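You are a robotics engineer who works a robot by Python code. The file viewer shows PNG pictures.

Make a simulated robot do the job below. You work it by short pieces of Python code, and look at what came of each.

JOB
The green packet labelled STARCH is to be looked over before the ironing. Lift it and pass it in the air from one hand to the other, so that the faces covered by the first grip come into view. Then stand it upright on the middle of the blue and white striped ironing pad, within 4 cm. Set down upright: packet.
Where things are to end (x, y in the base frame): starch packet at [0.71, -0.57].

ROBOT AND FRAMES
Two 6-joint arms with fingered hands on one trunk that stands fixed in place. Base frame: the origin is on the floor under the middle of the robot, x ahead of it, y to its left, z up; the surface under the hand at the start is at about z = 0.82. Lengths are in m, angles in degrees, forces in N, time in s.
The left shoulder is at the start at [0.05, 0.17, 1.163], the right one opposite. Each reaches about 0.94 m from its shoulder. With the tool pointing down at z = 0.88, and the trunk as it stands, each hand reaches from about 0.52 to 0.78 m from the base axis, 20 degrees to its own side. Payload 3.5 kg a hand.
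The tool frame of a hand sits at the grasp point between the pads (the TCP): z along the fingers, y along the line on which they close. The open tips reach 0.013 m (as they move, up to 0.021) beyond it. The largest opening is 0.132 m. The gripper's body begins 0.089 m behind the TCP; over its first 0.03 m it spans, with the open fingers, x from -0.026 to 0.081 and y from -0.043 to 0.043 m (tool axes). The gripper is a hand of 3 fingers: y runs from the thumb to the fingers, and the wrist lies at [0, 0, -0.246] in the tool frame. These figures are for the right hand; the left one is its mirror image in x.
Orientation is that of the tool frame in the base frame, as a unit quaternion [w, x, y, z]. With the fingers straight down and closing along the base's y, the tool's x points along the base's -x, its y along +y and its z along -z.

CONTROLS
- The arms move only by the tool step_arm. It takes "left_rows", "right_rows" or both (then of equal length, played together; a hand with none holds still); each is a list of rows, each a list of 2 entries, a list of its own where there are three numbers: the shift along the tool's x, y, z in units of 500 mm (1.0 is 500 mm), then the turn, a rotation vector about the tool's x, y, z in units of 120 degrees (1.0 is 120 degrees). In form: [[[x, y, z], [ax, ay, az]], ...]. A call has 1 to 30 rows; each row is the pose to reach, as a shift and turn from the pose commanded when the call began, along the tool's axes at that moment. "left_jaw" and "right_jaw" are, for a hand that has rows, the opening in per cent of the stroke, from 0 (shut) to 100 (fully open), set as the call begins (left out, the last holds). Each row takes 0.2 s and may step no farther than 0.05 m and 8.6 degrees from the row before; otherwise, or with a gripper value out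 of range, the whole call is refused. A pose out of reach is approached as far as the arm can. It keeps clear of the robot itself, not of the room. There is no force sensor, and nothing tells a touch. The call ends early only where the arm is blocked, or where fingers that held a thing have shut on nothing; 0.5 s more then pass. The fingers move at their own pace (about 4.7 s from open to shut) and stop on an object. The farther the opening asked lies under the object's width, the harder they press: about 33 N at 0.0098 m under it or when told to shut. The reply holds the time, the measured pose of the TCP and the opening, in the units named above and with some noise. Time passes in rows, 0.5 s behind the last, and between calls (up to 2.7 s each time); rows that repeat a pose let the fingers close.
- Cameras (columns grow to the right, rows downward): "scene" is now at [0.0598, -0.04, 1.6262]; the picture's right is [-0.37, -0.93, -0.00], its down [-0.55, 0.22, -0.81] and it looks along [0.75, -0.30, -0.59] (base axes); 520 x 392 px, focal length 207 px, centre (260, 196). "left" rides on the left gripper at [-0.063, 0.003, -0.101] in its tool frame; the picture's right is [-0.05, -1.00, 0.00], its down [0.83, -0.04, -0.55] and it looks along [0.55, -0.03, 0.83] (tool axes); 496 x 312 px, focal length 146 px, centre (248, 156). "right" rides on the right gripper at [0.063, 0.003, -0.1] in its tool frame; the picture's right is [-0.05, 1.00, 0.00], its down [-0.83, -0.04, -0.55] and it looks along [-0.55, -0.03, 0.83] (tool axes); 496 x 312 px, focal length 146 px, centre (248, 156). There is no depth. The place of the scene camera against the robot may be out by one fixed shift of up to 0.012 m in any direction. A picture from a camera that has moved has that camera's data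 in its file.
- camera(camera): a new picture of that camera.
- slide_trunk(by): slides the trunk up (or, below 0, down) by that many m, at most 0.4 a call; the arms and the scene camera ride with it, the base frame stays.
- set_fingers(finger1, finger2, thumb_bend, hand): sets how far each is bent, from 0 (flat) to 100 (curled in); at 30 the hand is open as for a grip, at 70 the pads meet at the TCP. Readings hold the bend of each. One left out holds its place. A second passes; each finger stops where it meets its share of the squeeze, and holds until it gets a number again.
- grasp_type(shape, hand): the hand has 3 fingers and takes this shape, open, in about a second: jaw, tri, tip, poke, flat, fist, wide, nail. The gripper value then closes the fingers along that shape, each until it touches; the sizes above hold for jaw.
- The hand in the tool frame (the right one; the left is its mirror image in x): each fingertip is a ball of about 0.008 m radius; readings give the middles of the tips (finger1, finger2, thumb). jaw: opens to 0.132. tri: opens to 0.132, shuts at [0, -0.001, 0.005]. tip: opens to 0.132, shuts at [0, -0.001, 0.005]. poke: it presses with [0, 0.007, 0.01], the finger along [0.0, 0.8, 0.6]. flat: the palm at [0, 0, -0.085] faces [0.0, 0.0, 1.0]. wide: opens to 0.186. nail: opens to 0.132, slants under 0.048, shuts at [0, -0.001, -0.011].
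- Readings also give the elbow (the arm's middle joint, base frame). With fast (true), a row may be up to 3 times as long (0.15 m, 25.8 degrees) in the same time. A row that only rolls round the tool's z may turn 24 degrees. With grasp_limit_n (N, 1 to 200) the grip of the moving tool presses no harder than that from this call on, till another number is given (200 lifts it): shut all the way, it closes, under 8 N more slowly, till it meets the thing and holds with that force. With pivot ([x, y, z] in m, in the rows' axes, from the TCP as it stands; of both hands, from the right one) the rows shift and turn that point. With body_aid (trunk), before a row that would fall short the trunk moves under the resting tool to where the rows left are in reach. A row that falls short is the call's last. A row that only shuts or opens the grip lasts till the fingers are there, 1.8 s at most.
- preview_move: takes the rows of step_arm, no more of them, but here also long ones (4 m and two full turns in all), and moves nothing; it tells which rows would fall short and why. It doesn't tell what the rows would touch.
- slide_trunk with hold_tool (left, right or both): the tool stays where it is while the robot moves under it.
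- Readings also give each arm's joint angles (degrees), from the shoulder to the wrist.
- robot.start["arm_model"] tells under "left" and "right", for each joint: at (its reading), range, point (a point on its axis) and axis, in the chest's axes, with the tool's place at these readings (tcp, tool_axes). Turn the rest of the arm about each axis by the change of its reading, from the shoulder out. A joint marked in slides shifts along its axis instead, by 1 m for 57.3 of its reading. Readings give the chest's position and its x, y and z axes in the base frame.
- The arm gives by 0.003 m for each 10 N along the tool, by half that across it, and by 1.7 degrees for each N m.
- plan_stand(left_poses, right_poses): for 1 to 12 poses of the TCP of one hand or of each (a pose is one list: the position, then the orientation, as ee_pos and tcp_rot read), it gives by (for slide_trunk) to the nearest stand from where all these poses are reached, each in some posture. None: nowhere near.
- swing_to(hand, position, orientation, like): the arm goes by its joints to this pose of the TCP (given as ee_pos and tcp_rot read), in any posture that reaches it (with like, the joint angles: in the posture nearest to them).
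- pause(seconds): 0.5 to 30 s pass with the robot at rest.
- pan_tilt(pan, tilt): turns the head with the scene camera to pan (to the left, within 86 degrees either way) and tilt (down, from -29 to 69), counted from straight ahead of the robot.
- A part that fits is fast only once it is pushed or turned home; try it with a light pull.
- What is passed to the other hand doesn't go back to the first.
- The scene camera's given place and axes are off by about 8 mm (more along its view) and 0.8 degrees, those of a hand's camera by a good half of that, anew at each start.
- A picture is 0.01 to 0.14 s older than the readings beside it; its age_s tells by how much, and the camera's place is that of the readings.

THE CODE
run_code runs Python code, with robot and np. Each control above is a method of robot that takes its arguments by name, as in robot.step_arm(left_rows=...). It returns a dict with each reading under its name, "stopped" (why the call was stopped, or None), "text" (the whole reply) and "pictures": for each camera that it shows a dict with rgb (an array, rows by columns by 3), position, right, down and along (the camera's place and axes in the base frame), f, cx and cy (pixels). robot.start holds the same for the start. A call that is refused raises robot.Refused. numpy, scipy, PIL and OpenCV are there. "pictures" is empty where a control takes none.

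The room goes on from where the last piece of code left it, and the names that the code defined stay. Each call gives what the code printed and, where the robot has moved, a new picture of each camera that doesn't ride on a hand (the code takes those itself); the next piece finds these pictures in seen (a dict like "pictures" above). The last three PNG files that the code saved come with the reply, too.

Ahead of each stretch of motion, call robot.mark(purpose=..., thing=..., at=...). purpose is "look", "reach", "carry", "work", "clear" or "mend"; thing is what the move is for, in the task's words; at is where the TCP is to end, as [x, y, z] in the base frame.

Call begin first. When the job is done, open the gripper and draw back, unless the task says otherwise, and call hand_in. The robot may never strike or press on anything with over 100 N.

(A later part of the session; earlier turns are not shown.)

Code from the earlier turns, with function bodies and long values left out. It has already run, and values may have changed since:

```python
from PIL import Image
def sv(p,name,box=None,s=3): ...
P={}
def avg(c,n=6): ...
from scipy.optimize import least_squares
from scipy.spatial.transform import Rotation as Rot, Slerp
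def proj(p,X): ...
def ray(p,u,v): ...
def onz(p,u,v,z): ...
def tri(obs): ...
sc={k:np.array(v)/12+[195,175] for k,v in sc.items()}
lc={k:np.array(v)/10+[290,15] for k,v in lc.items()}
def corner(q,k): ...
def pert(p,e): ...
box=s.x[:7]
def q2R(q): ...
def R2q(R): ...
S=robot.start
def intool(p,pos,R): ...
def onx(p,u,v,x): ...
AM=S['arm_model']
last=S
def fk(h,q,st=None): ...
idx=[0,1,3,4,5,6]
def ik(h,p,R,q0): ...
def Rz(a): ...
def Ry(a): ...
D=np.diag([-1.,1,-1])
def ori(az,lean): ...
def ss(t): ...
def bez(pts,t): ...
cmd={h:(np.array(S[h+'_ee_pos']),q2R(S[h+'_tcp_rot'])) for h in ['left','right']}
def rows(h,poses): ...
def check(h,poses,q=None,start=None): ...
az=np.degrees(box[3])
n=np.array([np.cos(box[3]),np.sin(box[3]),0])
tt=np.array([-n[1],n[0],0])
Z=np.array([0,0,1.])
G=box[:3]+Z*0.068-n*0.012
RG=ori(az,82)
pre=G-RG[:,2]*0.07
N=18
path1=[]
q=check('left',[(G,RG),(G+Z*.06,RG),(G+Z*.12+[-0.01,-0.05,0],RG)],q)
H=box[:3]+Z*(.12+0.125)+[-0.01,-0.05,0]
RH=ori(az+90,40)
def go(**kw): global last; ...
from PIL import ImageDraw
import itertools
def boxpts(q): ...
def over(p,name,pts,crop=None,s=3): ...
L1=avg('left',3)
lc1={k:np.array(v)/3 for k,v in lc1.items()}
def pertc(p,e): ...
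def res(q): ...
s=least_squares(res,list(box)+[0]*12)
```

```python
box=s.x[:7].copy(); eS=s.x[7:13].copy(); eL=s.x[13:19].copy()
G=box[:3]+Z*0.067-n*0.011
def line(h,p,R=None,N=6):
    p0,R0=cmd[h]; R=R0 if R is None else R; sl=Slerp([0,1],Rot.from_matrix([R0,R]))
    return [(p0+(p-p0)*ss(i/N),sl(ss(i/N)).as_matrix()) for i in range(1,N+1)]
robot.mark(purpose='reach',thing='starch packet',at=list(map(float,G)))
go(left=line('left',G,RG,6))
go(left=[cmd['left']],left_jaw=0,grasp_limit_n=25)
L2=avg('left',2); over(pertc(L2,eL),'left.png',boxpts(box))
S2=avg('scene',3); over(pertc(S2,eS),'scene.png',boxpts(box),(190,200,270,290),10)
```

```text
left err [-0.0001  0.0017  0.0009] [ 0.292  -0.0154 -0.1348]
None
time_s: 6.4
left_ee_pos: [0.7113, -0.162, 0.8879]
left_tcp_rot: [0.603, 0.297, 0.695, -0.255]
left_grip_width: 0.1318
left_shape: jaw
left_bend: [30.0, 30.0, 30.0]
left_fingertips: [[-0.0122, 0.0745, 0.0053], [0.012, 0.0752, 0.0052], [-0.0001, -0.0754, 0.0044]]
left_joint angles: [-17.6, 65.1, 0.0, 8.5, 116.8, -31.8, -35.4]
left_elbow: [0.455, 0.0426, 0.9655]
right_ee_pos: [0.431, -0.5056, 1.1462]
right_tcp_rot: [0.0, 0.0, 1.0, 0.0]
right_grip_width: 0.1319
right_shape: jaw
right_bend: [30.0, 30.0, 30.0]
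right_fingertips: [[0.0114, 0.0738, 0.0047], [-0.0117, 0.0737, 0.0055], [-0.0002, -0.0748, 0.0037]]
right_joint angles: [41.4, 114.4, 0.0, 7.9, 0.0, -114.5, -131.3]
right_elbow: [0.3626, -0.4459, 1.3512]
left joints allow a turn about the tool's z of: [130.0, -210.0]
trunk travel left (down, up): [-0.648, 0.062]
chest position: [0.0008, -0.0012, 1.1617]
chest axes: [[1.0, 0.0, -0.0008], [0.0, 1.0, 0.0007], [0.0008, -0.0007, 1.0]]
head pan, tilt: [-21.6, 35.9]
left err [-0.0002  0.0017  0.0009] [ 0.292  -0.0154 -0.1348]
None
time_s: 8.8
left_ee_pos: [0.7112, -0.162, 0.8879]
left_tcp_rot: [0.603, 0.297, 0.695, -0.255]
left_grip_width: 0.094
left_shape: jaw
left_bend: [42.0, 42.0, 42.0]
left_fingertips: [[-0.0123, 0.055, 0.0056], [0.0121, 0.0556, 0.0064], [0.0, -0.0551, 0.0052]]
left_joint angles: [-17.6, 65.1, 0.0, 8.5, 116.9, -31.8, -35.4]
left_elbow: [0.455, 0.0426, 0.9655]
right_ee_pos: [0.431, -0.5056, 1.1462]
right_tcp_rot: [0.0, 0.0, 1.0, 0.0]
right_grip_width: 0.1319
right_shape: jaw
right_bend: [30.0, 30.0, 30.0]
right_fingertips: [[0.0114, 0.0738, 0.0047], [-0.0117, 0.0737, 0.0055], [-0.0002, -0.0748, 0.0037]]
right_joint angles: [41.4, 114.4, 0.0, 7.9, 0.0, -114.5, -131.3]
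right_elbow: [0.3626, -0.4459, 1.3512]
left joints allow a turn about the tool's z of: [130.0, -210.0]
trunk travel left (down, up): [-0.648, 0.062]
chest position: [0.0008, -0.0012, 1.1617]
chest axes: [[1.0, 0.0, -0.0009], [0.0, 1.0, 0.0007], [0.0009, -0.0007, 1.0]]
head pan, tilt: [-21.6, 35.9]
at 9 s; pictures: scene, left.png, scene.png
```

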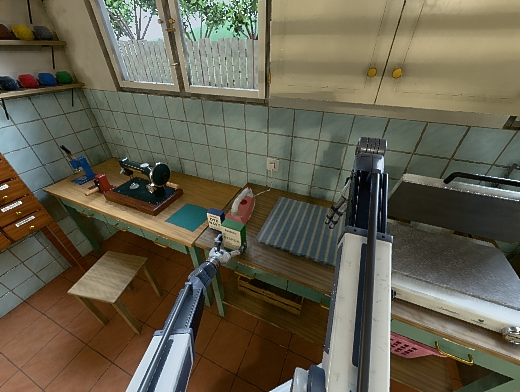

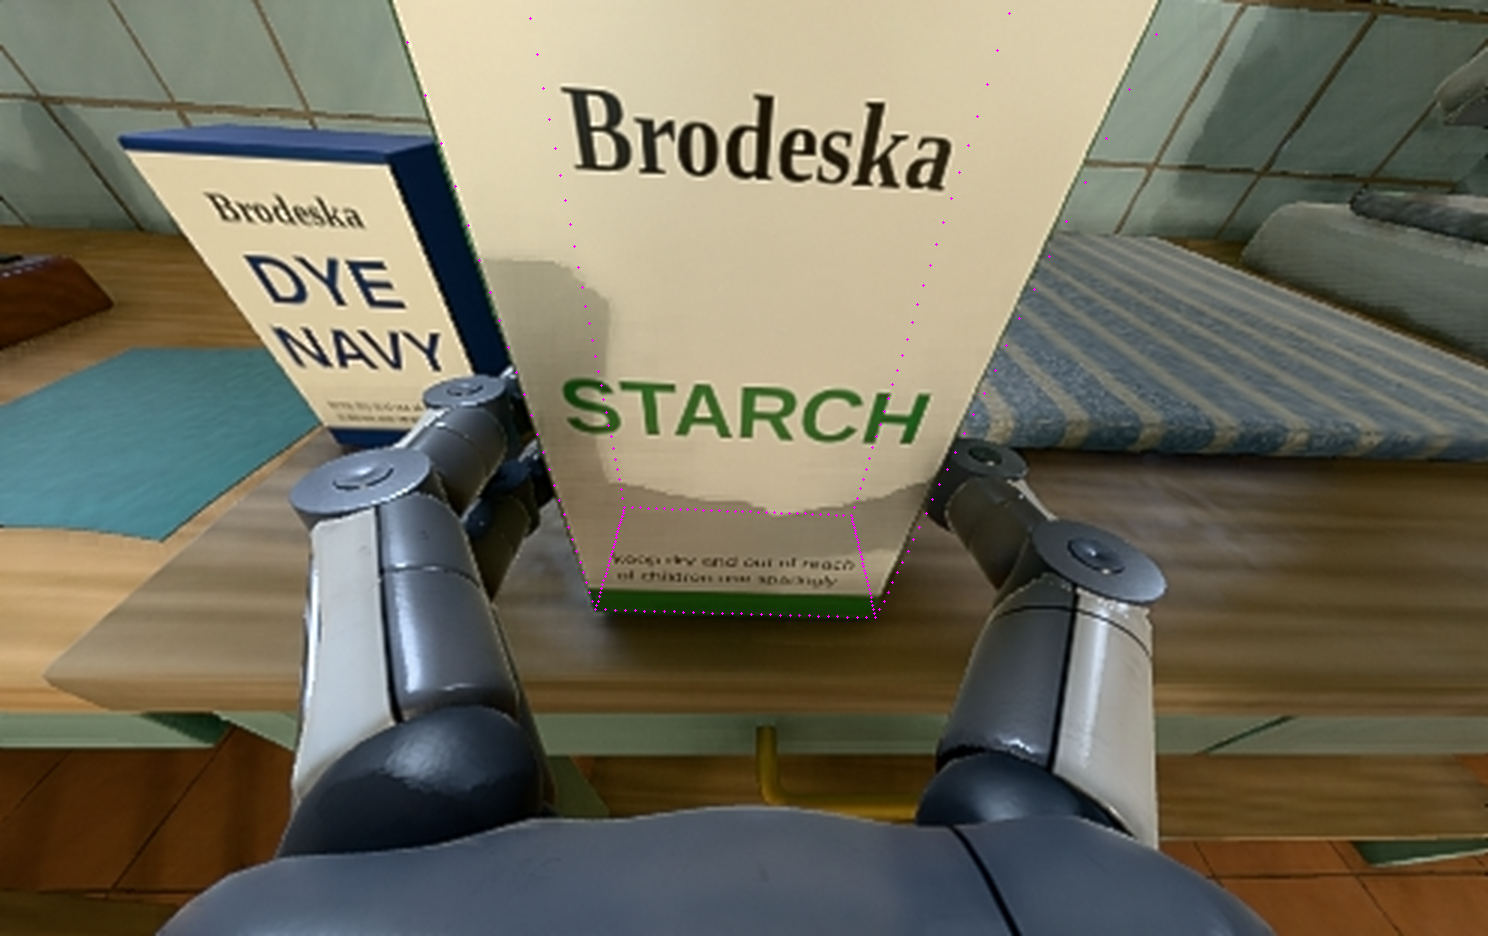

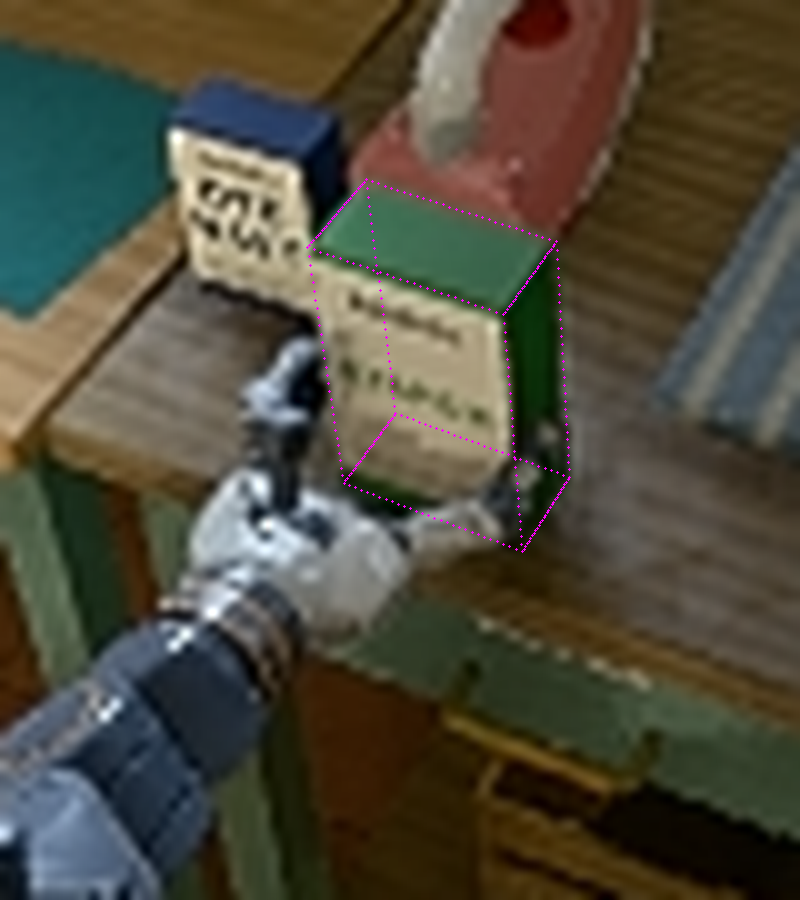

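```python
pL0=np.array(last['left_ee_pos']); RL0=q2R(last['left_tcp_rot'])
inL={k:RL0.T@(v-pL0) for k,v in boxpts(box).items()}
def held(h,pts):
    p=np.array(last[h+'_ee_pos']); R=q2R(last[h+'_tcp_rot']); return {k:p+R@v for k,v in pts.items()}
GH=G+[-0.005,-0.055,0.14]
robot.mark(purpose='carry',thing='starch packet',at=list(map(float,GH)))
N=11
go(left=[(bez([G,G+Z*0.10,GH],ss(i/N)),RG) for i in range(1,N+1)])
L3=avg('left',2); over(pertc(L3,eL),'left.png',held('left',inL))
S3=avg('scene',3); over(pertc(S3,eS),'scene.png',held('left',inL),(200,175,280,265),10)
```

```text
left err [-0.0001 -0.      0.0013] [-0.029   0.0268  0.0643]
None
time_s: 11.4
left_ee_pos: [0.7063, -0.2187, 1.0283]
left_tcp_rot: [0.604, 0.294, 0.695, -0.256]
left_grip_width: 0.0934
left_shape: jaw
left_bend: [42.0, 42.0, 42.0]
left_fingertips: [[-0.0123, 0.055, 0.0056], [0.0118, 0.0544, 0.0058], [0.0, -0.0551, 0.0052]]
left_joint angles: [-23.6, 79.4, 0.0, 6.8, 95.2, -22.3, -8.8]
left_elbow: [0.4447, -0.0023, 1.0809]
right_ee_pos: [0.4308, -0.506, 1.1462]
right_tcp_rot: [0.0, 0.0, 1.0, 0.0]
right_grip_width: 0.1319
right_shape: jaw
right_bend: [30.0, 30.0, 30.0]
right_fingertips: [[0.0114, 0.0738, 0.0047], [-0.0117, 0.0737, 0.0055], [-0.0002, -0.0748, 0.0037]]
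right_joint angles: [41.4, 114.5, 0.0, 7.8, 0.0, -114.5, -131.4]
right_elbow: [0.3626, -0.4459, 1.3512]
left joints allow a turn about the tool's z of: [160.0, -180.0]
trunk travel left (down, up): [-0.648, 0.062]
chest position: [0.0011, -0.0014, 1.1617]
chest axes: [[1.0, 0.0, -0.0011], [0.0, 1.0, 0.0008], [0.0011, -0.0008, 1.0]]
head pan, tilt: [-21.6, 35.9]
at 11 s; pictures: scene, left.png, scene.png
```

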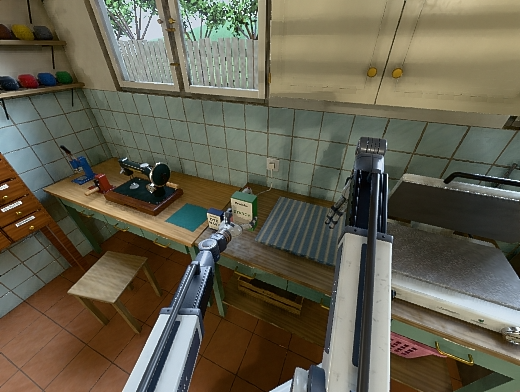

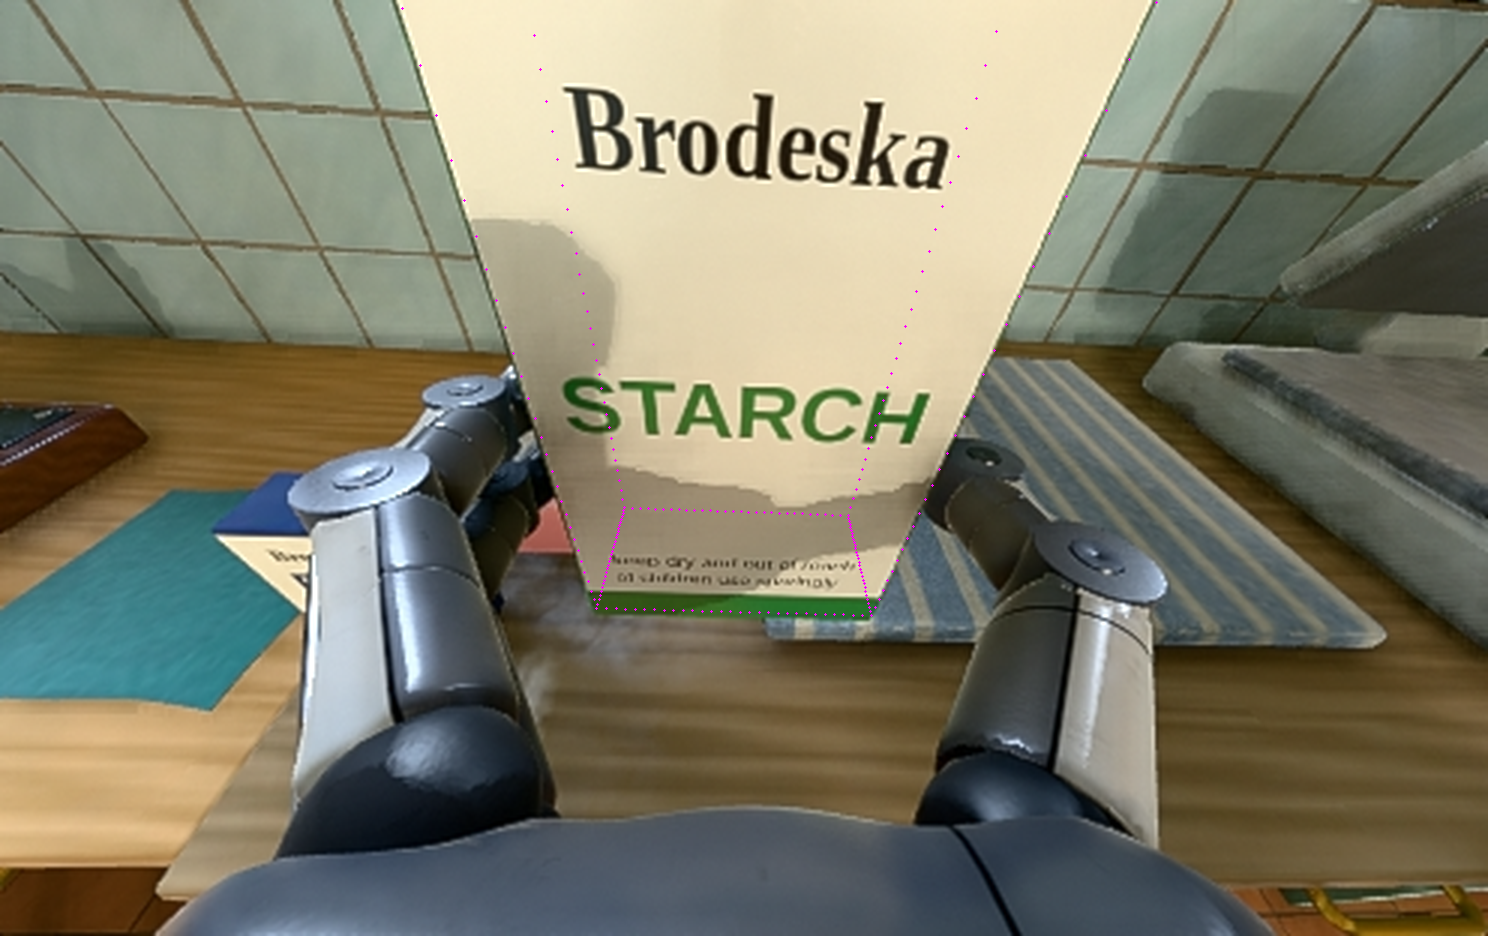

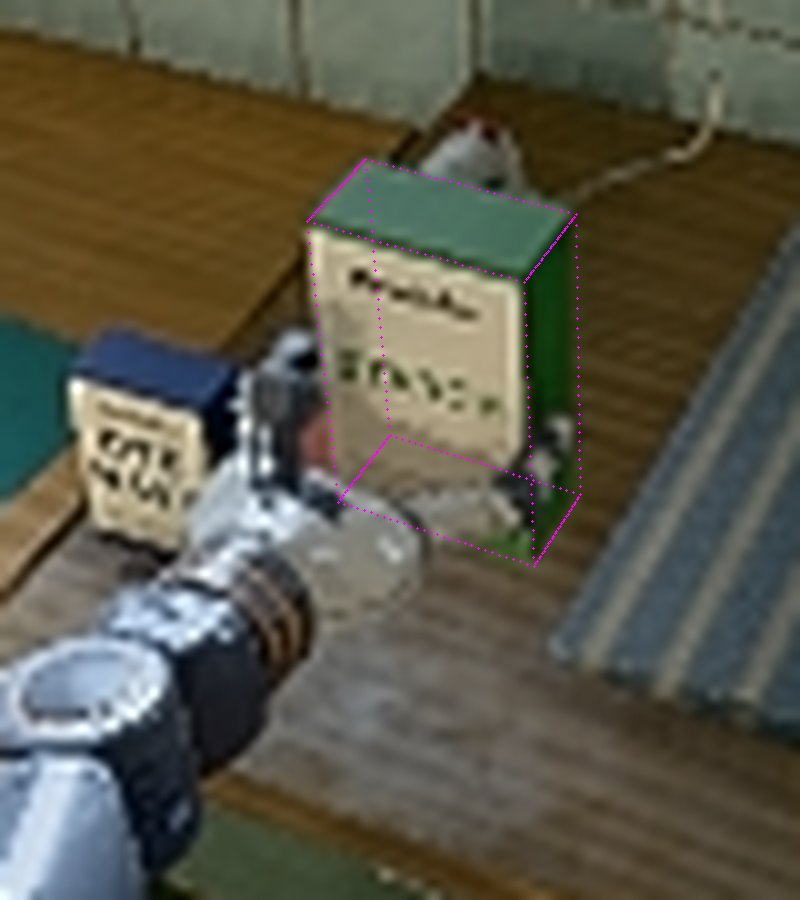

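```python
B=held('left',inL); top=np.mean([v for k,v in B.items() if k[2]==1],axis=0); print(top)
RH=ori(az+90,40)
H=top-Z*0.037-RH[:,2]*0.006
preR=H-RH[:,2]*0.09
N=16; path2=[]
for i in range(1,N+1):
    t=ss(i/N); path2.append((bez([cmd['right'][0],preR-RH[:,2]*0.06,preR],t),ori((az+90)*t,40*t)))
q=check('right',path2)
pv=robot.preview_move(right_rows=rows('right',path2+[(H,RH)]))['text']; print(pv)
if 'every row is in reach' in pv:
    robot.mark(purpose='reach',thing='starch packet',at=list(map(float,H)))
    go(right=path2,right_jaw=66)
    R1=avg('right',3); over(R1,'right.png',held('left',inL))
    S4=avg('scene',3); over(pertc(S4,eS),'scene.png',held('left',inL),(200,150,320,260),8)
```

```text
[ 0.7142 -0.2277  1.1191]
[ 0.4352 -0.501   1.1474] [  40.8  114.6    0.     7.8    0.3 -114.2 -131.1] 0.007 0.6
[ 0.4483 -0.4881  1.1508] [  39.1  115.     0.     7.8    1.2 -113.7 -130.5] 0.019 1.9
[ 0.468  -0.4688  1.1556] [  36.7  115.5    0.     7.8    2.6 -112.7 -129.7] 0.028 2.9
[ 0.4921 -0.445   1.161 ] [  33.7  116.     0.     7.8    4.4 -111.2 -128.9] 0.034 3.8
[ 0.5188 -0.4189  1.1665] [  30.7  116.3    0.     7.9    6.4 -109.2 -128.4] 0.038 4.5
[ 0.546  -0.3921  1.1711] [  27.9  116.4    0.     8.     8.8 -106.7 -128.6] 0.038 5.0
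[ 0.5722 -0.3663  1.1745] [  25.4  116.2    0.     8.2   11.4 -103.9 -129.4] 0.037 5.4
[ 0.5962 -0.3428  1.1763] [  23.5  115.7    0.     8.4   14.4 -101.  -131. ] 0.034 5.5
[ 0.6169 -0.3225  1.1763] [  22.2  114.9    0.     8.5   17.7  -98.2 -133.3] 0.029 5.5
[ 0.6339 -0.3058  1.1746] [  21.5  113.9    0.     8.7   21.2  -95.7 -136.1] 0.024 5.4
[ 0.6471 -0.2928  1.1715] [  21.3  112.7    0.     8.8   24.8  -93.6 -139.4] 0.019 5.0
[ 0.6567 -0.2834  1.1676] [  21.4  111.5    0.     8.8   28.3  -92.  -142.7] 0.014 4.5
[ 0.6632 -0.2771  1.1633] [  21.8  110.3    0.     8.9   31.4  -90.9 -145.7] 0.01 3.8
[ 0.6671 -0.2733  1.1594] [  22.1  109.3    0.     9.    33.9  -90.3 -148.3] 0.007 2.9
[ 0.6692 -0.2712  1.1567] [  22.4  108.6    0.     9.    35.6  -90.  -150. ] 0.004 1.9
[ 0.6699 -0.2706  1.1557] [  22.5  108.4    0.     9.    36.1  -89.9 -150.6] 0.001 0.7
every row is in reach
right fingertips at the last pose, as now bent (base frame): [[0.655, -0.181, 1.075], [0.668, -0.168, 1.091], [0.765, -0.282, 1.084]]
right err [0.0002 0.0011 0.0009] [0.1915 0.354  0.0619]
None
time_s: 15.8
left_ee_pos: [0.7065, -0.2182, 1.0278]
left_tcp_rot: [0.605, 0.294, 0.694, -0.257]
left_grip_width: 0.0934
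left_shape: jaw
left_bend: [42.0, 42.0, 42.0]
left_fingertips: [[-0.0123, 0.055, 0.0056], [0.0118, 0.0544, 0.0058], [0.0, -0.0551, 0.0052]]
left_joint angles: [-23.5, 79.3, 0.0, 6.8, 95.3, -22.4, -8.9]
left_elbow: [0.4468, -0.0004, 1.0794]
right_ee_pos: [0.6701, -0.2695, 1.1566]
right_tcp_rot: [0.315, -0.352, 0.872, 0.131]
right_grip_width: 0.0857
right_shape: jaw
right_bend: [44.0, 44.0, 45.0]
right_fingertips: [[0.0125, 0.0514, 0.0059], [-0.012, 0.0517, 0.0063], [0.0004, -0.054, 0.004]]
right_joint angles: [22.5, 108.6, 0.0, 9.0, 36.2, -90.3, -150.3]
right_elbow: [0.4687, -0.3421, 1.3183]
right joints allow a turn about the tool's z of: [320.0, -20.0]
trunk travel left (down, up): [-0.648, 0.062]
chest position: [0.0013, -0.0012, 1.1617]
chest axes: [[1.0, 0.0, -0.0013], [0.0, 1.0, 0.0007], [0.0013, -0.0007, 1.0]]
head pan, tilt: [-21.6, 35.9]
at 16 s; pictures: scene, right.png, scene.png
```

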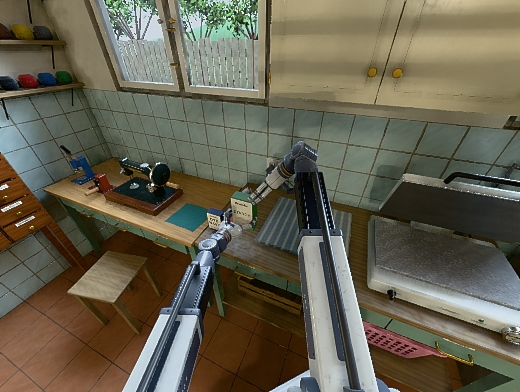

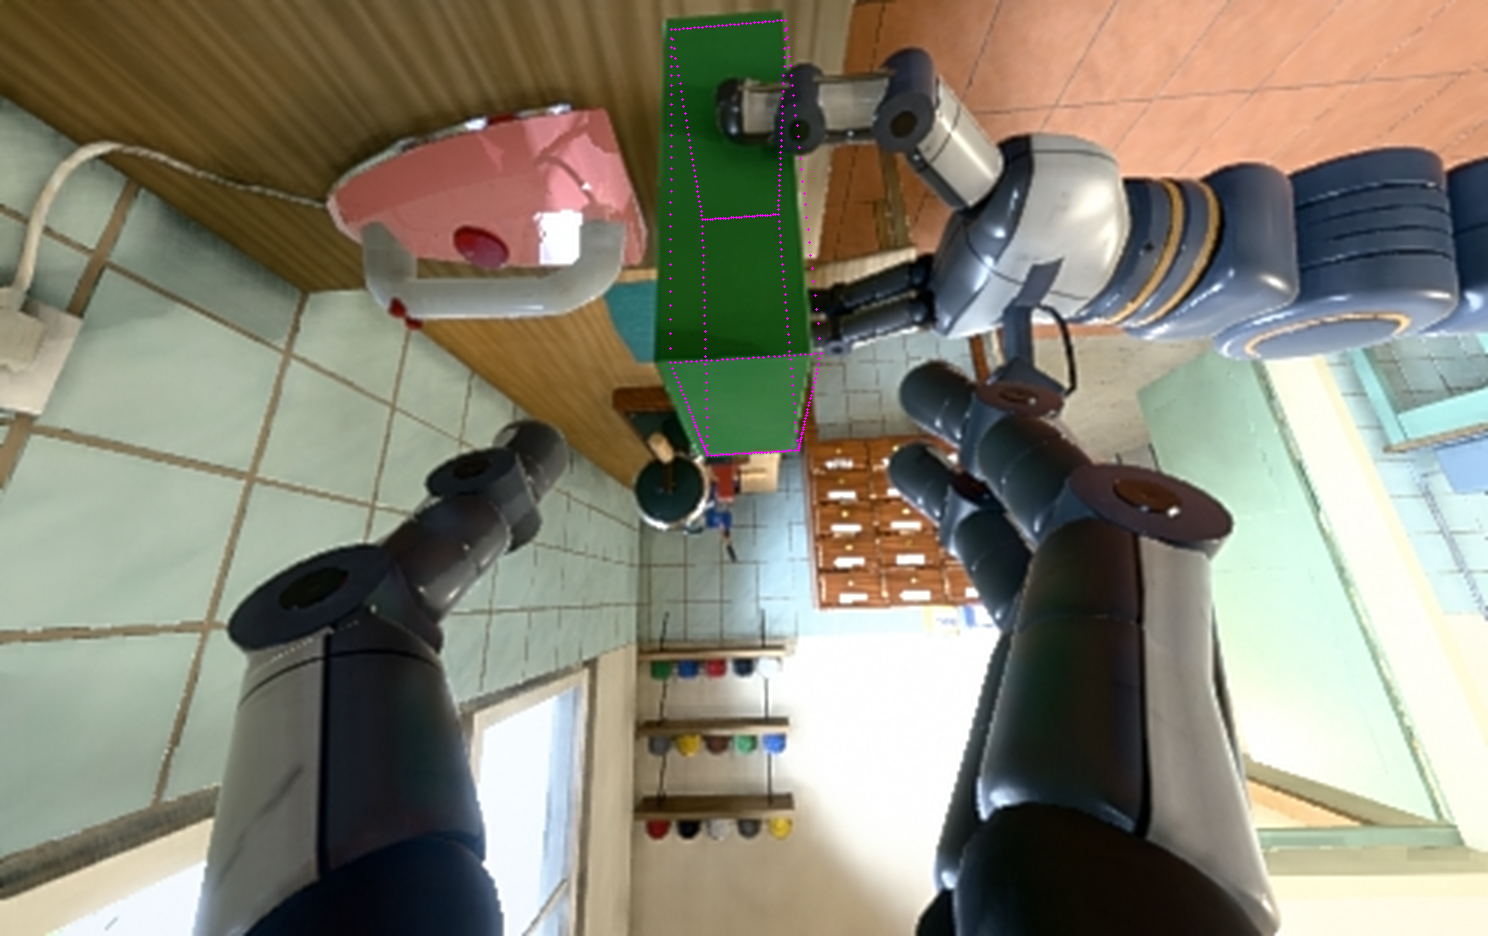

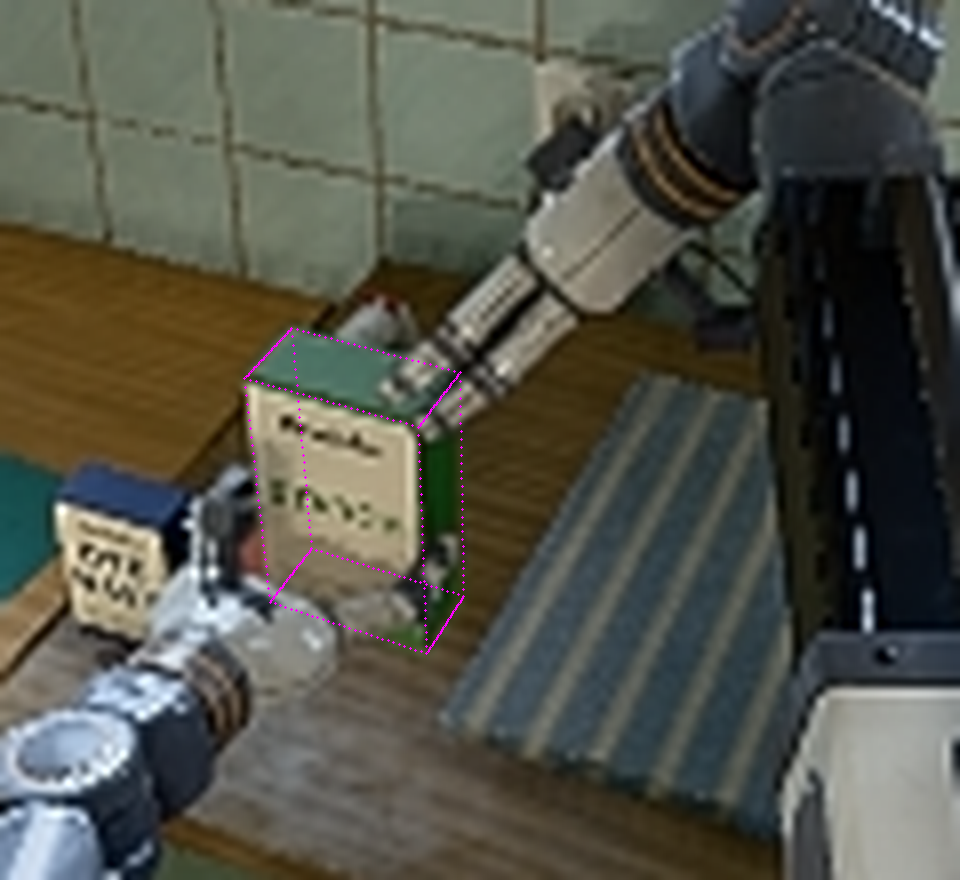

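```python
pr=intool(R1,np.array(last['right_ee_pos']),q2R(last['right_tcp_rot']))
print(proj(pr,np.array(last['right_fingertips']))*3, 'seen about (934,394) (916,471) (530,455)')
B=held('left',inL)
rc={(-1,-1,0):(782,12),(1,-1,0):(667,19),(1,-1,1):(656,361),(-1,-1,1):(811,354),(-1,1,1):(795,452),(1,1,1):(702,457)}
for k in rc:
    z=(B[k]-R1['position'])@R1['along']; d=np.array(rc[k])/3-proj(R1,B[k]); print(k,d,d*z/R1['f'])
print('knuckle',onx(pr,1143/3,495/3,0.023))
```

```text
[[942.4904 397.9794]
 [926.5917 473.5247]
 [559.6123 457.5186]] seen about (934,394) (916,471) (530,455)
(-1, -1, 0) [-1.2835 -2.698 ] [-0.0016 -0.0034]
(1, -1, 0) [-1.4491 -3.6153] [-0.0018 -0.0046]
(1, -1, 1) [-4.8885 -0.6406] [-0.0048 -0.0006]
(-1, -1, 1) [-3.3792  0.1709] [-0.0033  0.0002]
(-1, 1, 1) [-1.0538  0.5152] [-0.0017  0.0008]
(1, 1, 1) [-1.9702  0.4879] [-0.0032  0.0008]
knuckle [ 0.023   0.057  -0.0505]
at 16 s; pictures: none, as the robot has not moved
```

```python
robot.mark(purpose='reach',thing='starch packet',at=list(map(float,H)))
go(right=line('right',H,RH,7))
if last['stopped'] is None:
    go(right=[cmd['right']],right_jaw=0,grasp_limit_n=25)
R2=avg('right',2); over(R2,'right.png',held('left',inL))
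L4=avg('left',2); over(pertc(L4,eL),'left.png',held('left',inL))
S4=avg('scene',3); over(pertc(S4,eS),'scene.png',held('left',inL),(200,150,320,260),8)
```

```text
right err [ 0.0004  0.0019 -0.0001] [0.1915 0.354  0.0619]
None
time_s: 17.7
left_ee_pos: [0.707, -0.2185, 1.0272]
left_tcp_rot: [0.605, 0.294, 0.694, -0.257]
left_grip_width: 0.0934
left_shape: jaw
left_bend: [42.0, 42.0, 42.0]
left_fingertips: [[-0.0123, 0.055, 0.0056], [0.0118, 0.0544, 0.0058], [0.0, -0.0551, 0.0052]]
left_joint angles: [-23.5, 79.3, 0.0, 6.8, 95.3, -22.4, -8.9]
left_elbow: [0.4468, -0.0004, 1.0794]
right_ee_pos: [0.7119, -0.2285, 1.0866]
right_tcp_rot: [0.315, -0.352, 0.872, 0.131]
right_grip_width: 0.0857
right_shape: jaw
right_bend: [44.0, 44.0, 45.0]
right_fingertips: [[0.0125, 0.0514, 0.0059], [-0.012, 0.0517, 0.0063], [0.0004, -0.054, 0.004]]
right_joint angles: [17.2, 101.4, 0.0, 9.4, 34.8, -81.5, -150.3]
right_elbow: [0.5039, -0.3125, 1.2606]
right joints allow a turn about the tool's z of: [320.0, -20.0]
trunk travel left (down, up): [-0.648, 0.062]
chest position: [0.0013, -0.0011, 1.1617]
chest axes: [[1.0, 0.0, -0.0013], [0.0, 1.0, 0.0006], [0.0013, -0.0006, 1.0]]
head pan, tilt: [-21.6, 35.9]
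right err [ 0.0004  0.002  -0.0001] [0.1915 0.354  0.0619]
None
time_s: 20.1
left_ee_pos: [0.7071, -0.2188, 1.0273]
left_tcp_rot: [0.604, 0.295, 0.694, -0.258]
left_grip_width: 0.0929
left_shape: jaw
left_bend: [42.0, 42.0, 42.0]
left_fingertips: [[-0.0123, 0.055, 0.0056], [0.0118, 0.0544, 0.0058], [0.0, -0.0551, 0.0052]]
left_joint angles: [-23.5, 79.4, 0.0, 6.8, 95.1, -22.4, -8.7]
left_elbow: [0.4468, -0.0004, 1.0794]
right_ee_pos: [0.7119, -0.2284, 1.0866]
right_tcp_rot: [0.315, -0.352, 0.872, 0.131]
right_grip_width: 0.0444
right_shape: jaw
right_bend: [57.0, 57.0, 56.0]
right_fingertips: [[0.0112, 0.0302, 0.0048], [-0.0116, 0.0308, 0.0053], [-0.0002, -0.0306, 0.0044]]
right_joint angles: [17.2, 101.4, 0.0, 9.4, 34.8, -81.5, -150.3]
right_elbow: [0.5039, -0.3125, 1.2606]
right joints allow a turn about the tool's z of: [320.0, -20.0]
trunk travel left (down, up): [-0.648, 0.062]
chest position: [0.0013, -0.0011, 1.1617]
chest axes: [[1.0, 0.0, -0.0013], [0.0, 1.0, 0.0006], [0.0013, -0.0006, 1.0]]
head pan, tilt: [-21.6, 35.9]
at 20 s; pictures: scene, right.png, left.png, scene.png
```

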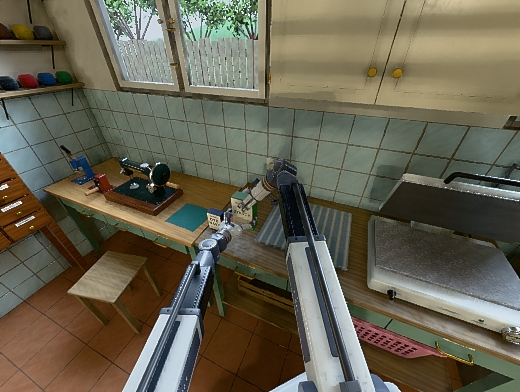

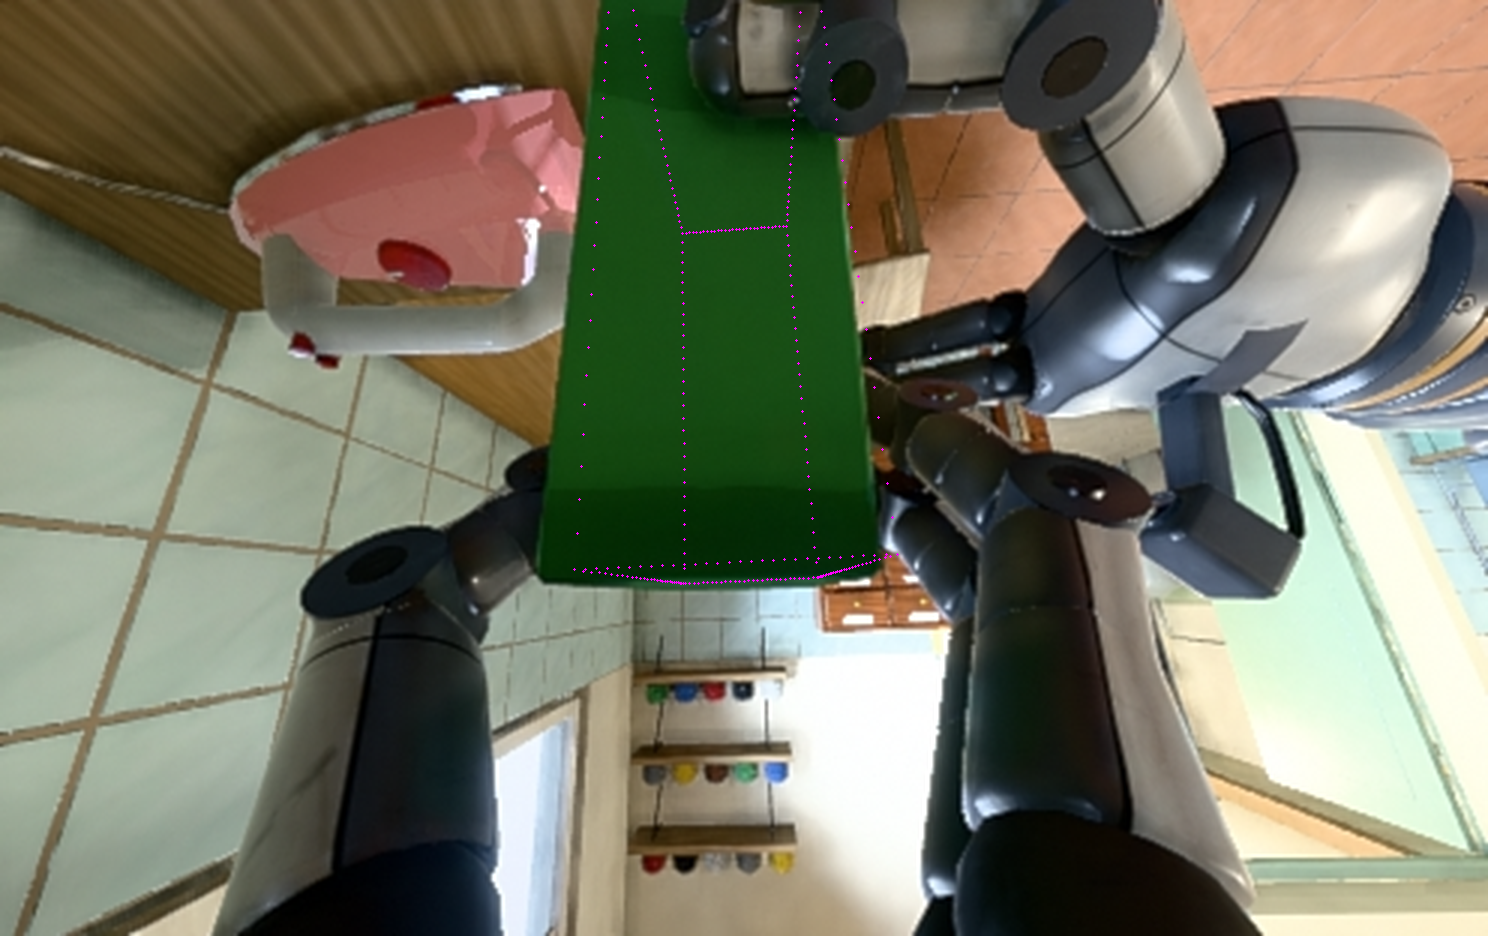

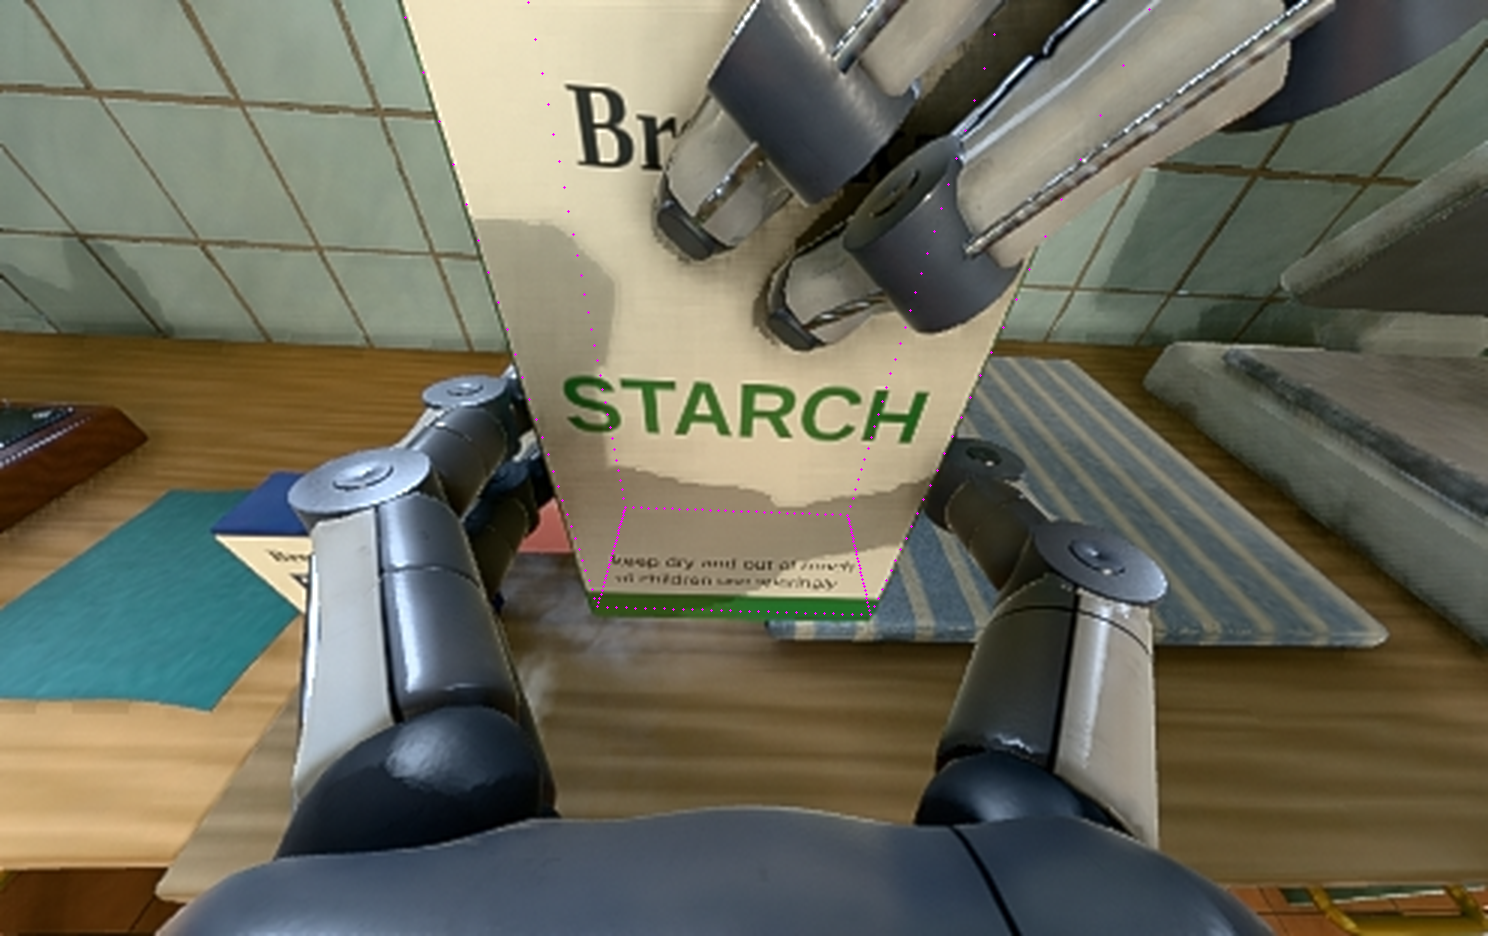

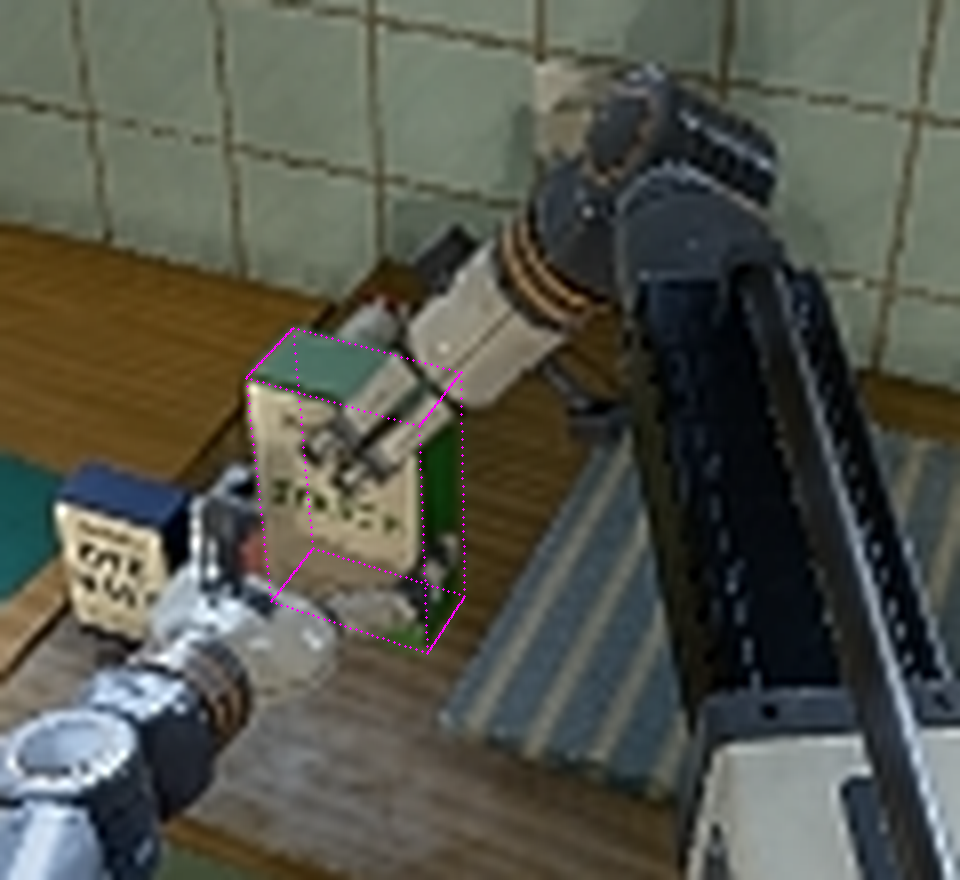

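```python
B=held('left',inL)
pR0=np.array(last['right_ee_pos']); RR0=q2R(last['right_tcp_rot'])
inR={k:RR0.T@(v-pR0) for k,v in B.items()}
back=GH-n*0.105
pb=line('left',back,RG,7); check('left',pb[-1:])
robot.mark(purpose='clear',thing='starch packet',at=list(map(float,back)))
go(left=[cmd['left']],left_jaw=100)
if last['stopped'] is None and last['left_grip_width']>0.12 and last['right_grip_width']>0.04:
    go(left=pb)
R3=avg('right',2); over(R3,'right.png',held('right',inR))
L5=avg('left',4); over(pertc(L5,eL),'left.png',held('right',inR))
S5=avg('scene',3); over(pertc(S5,eS),'scene.png',held('right',inR),(200,150,320,260),8)
```

```text
[ 0.6334 -0.1432  1.027 ] [-18.4  76.9   0.    1.6  97.8 -27.6 -13. ] 0.105 0.0
left err [-0.0001  0.0018  0.0015] [-0.1086  0.0605 -0.005 ]
None
time_s: 22.2
left_ee_pos: [0.7063, -0.2169, 1.0285]
left_tcp_rot: [0.604, 0.294, 0.695, -0.257]
left_grip_width: 0.1319
left_shape: jaw
left_bend: [30.0, 30.0, 30.0]
left_fingertips: [[-0.012, 0.0745, 0.0056], [0.0123, 0.0736, 0.0054], [0.0002, -0.0752, 0.0038]]
left_joint angles: [-23.6, 79.3, 0.0, 6.8, 95.5, -22.4, -9.1]
left_elbow: [0.4487, -0.0018, 1.0811]
right_ee_pos: [0.7111, -0.2279, 1.0861]
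right_tcp_rot: [0.315, -0.352, 0.872, 0.131]
right_grip_width: 0.0433
right_shape: jaw
right_bend: [57.0, 57.0, 56.0]
right_fingertips: [[0.0128, 0.0295, 0.0048], [-0.0119, 0.0287, 0.0057], [-0.0002, -0.0306, 0.0044]]
right_joint angles: [17.2, 101.3, 0.0, 9.4, 34.8, -81.4, -150.3]
right_elbow: [0.5043, -0.3105, 1.2543]
left joints allow a turn about the tool's z of: [160.0, -180.0]
trunk travel left (down, up): [-0.648, 0.062]
chest position: [0.0013, -0.0011, 1.1617]
chest axes: [[1.0, 0.0, -0.0013], [0.0, 1.0, 0.0006], [0.0013, -0.0006, 1.0]]
head pan, tilt: [-21.6, 35.9]
left err [-0.0007  0.0015  0.0002] [-0.1717 -0.0883 -0.0094]
None
time_s: 23.9
left_ee_pos: [0.6327, -0.1417, 1.0272]
left_tcp_rot: [0.605, 0.294, 0.694, -0.257]
left_grip_width: 0.1319
left_shape: jaw
left_bend: [30.0, 30.0, 30.0]
left_fingertips: [[-0.012, 0.0745, 0.0056], [0.0123, 0.0736, 0.0054], [0.0002, -0.0752, 0.0038]]
left_joint angles: [-18.3, 77.0, 0.0, 1.5, 98.2, -27.7, -13.3]
left_elbow: [0.3662, 0.0633, 1.0837]
right_ee_pos: [0.711, -0.2277, 1.0861]
right_tcp_rot: [0.315, -0.352, 0.872, 0.131]
right_grip_width: 0.0433
right_shape: jaw
right_bend: [57.0, 57.0, 56.0]
right_fingertips: [[0.0128, 0.0295, 0.0048], [-0.0119, 0.0287, 0.0057], [-0.0002, -0.0306, 0.0044]]
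right_joint angles: [17.2, 101.3, 0.0, 9.4, 34.8, -81.4, -150.3]
right_elbow: [0.5043, -0.3105, 1.2543]
left joints allow a turn about the tool's z of: [160.0, -180.0]
trunk travel left (down, up): [-0.648, 0.062]
chest position: [0.0012, -0.001, 1.1617]
chest axes: [[1.0, 0.0, -0.0012], [0.0, 1.0, 0.0005], [0.0012, -0.0005, 1.0]]
head pan, tilt: [-21.6, 35.9]
at 24 s; pictures: scene, right.png, left.png, scene.png
```

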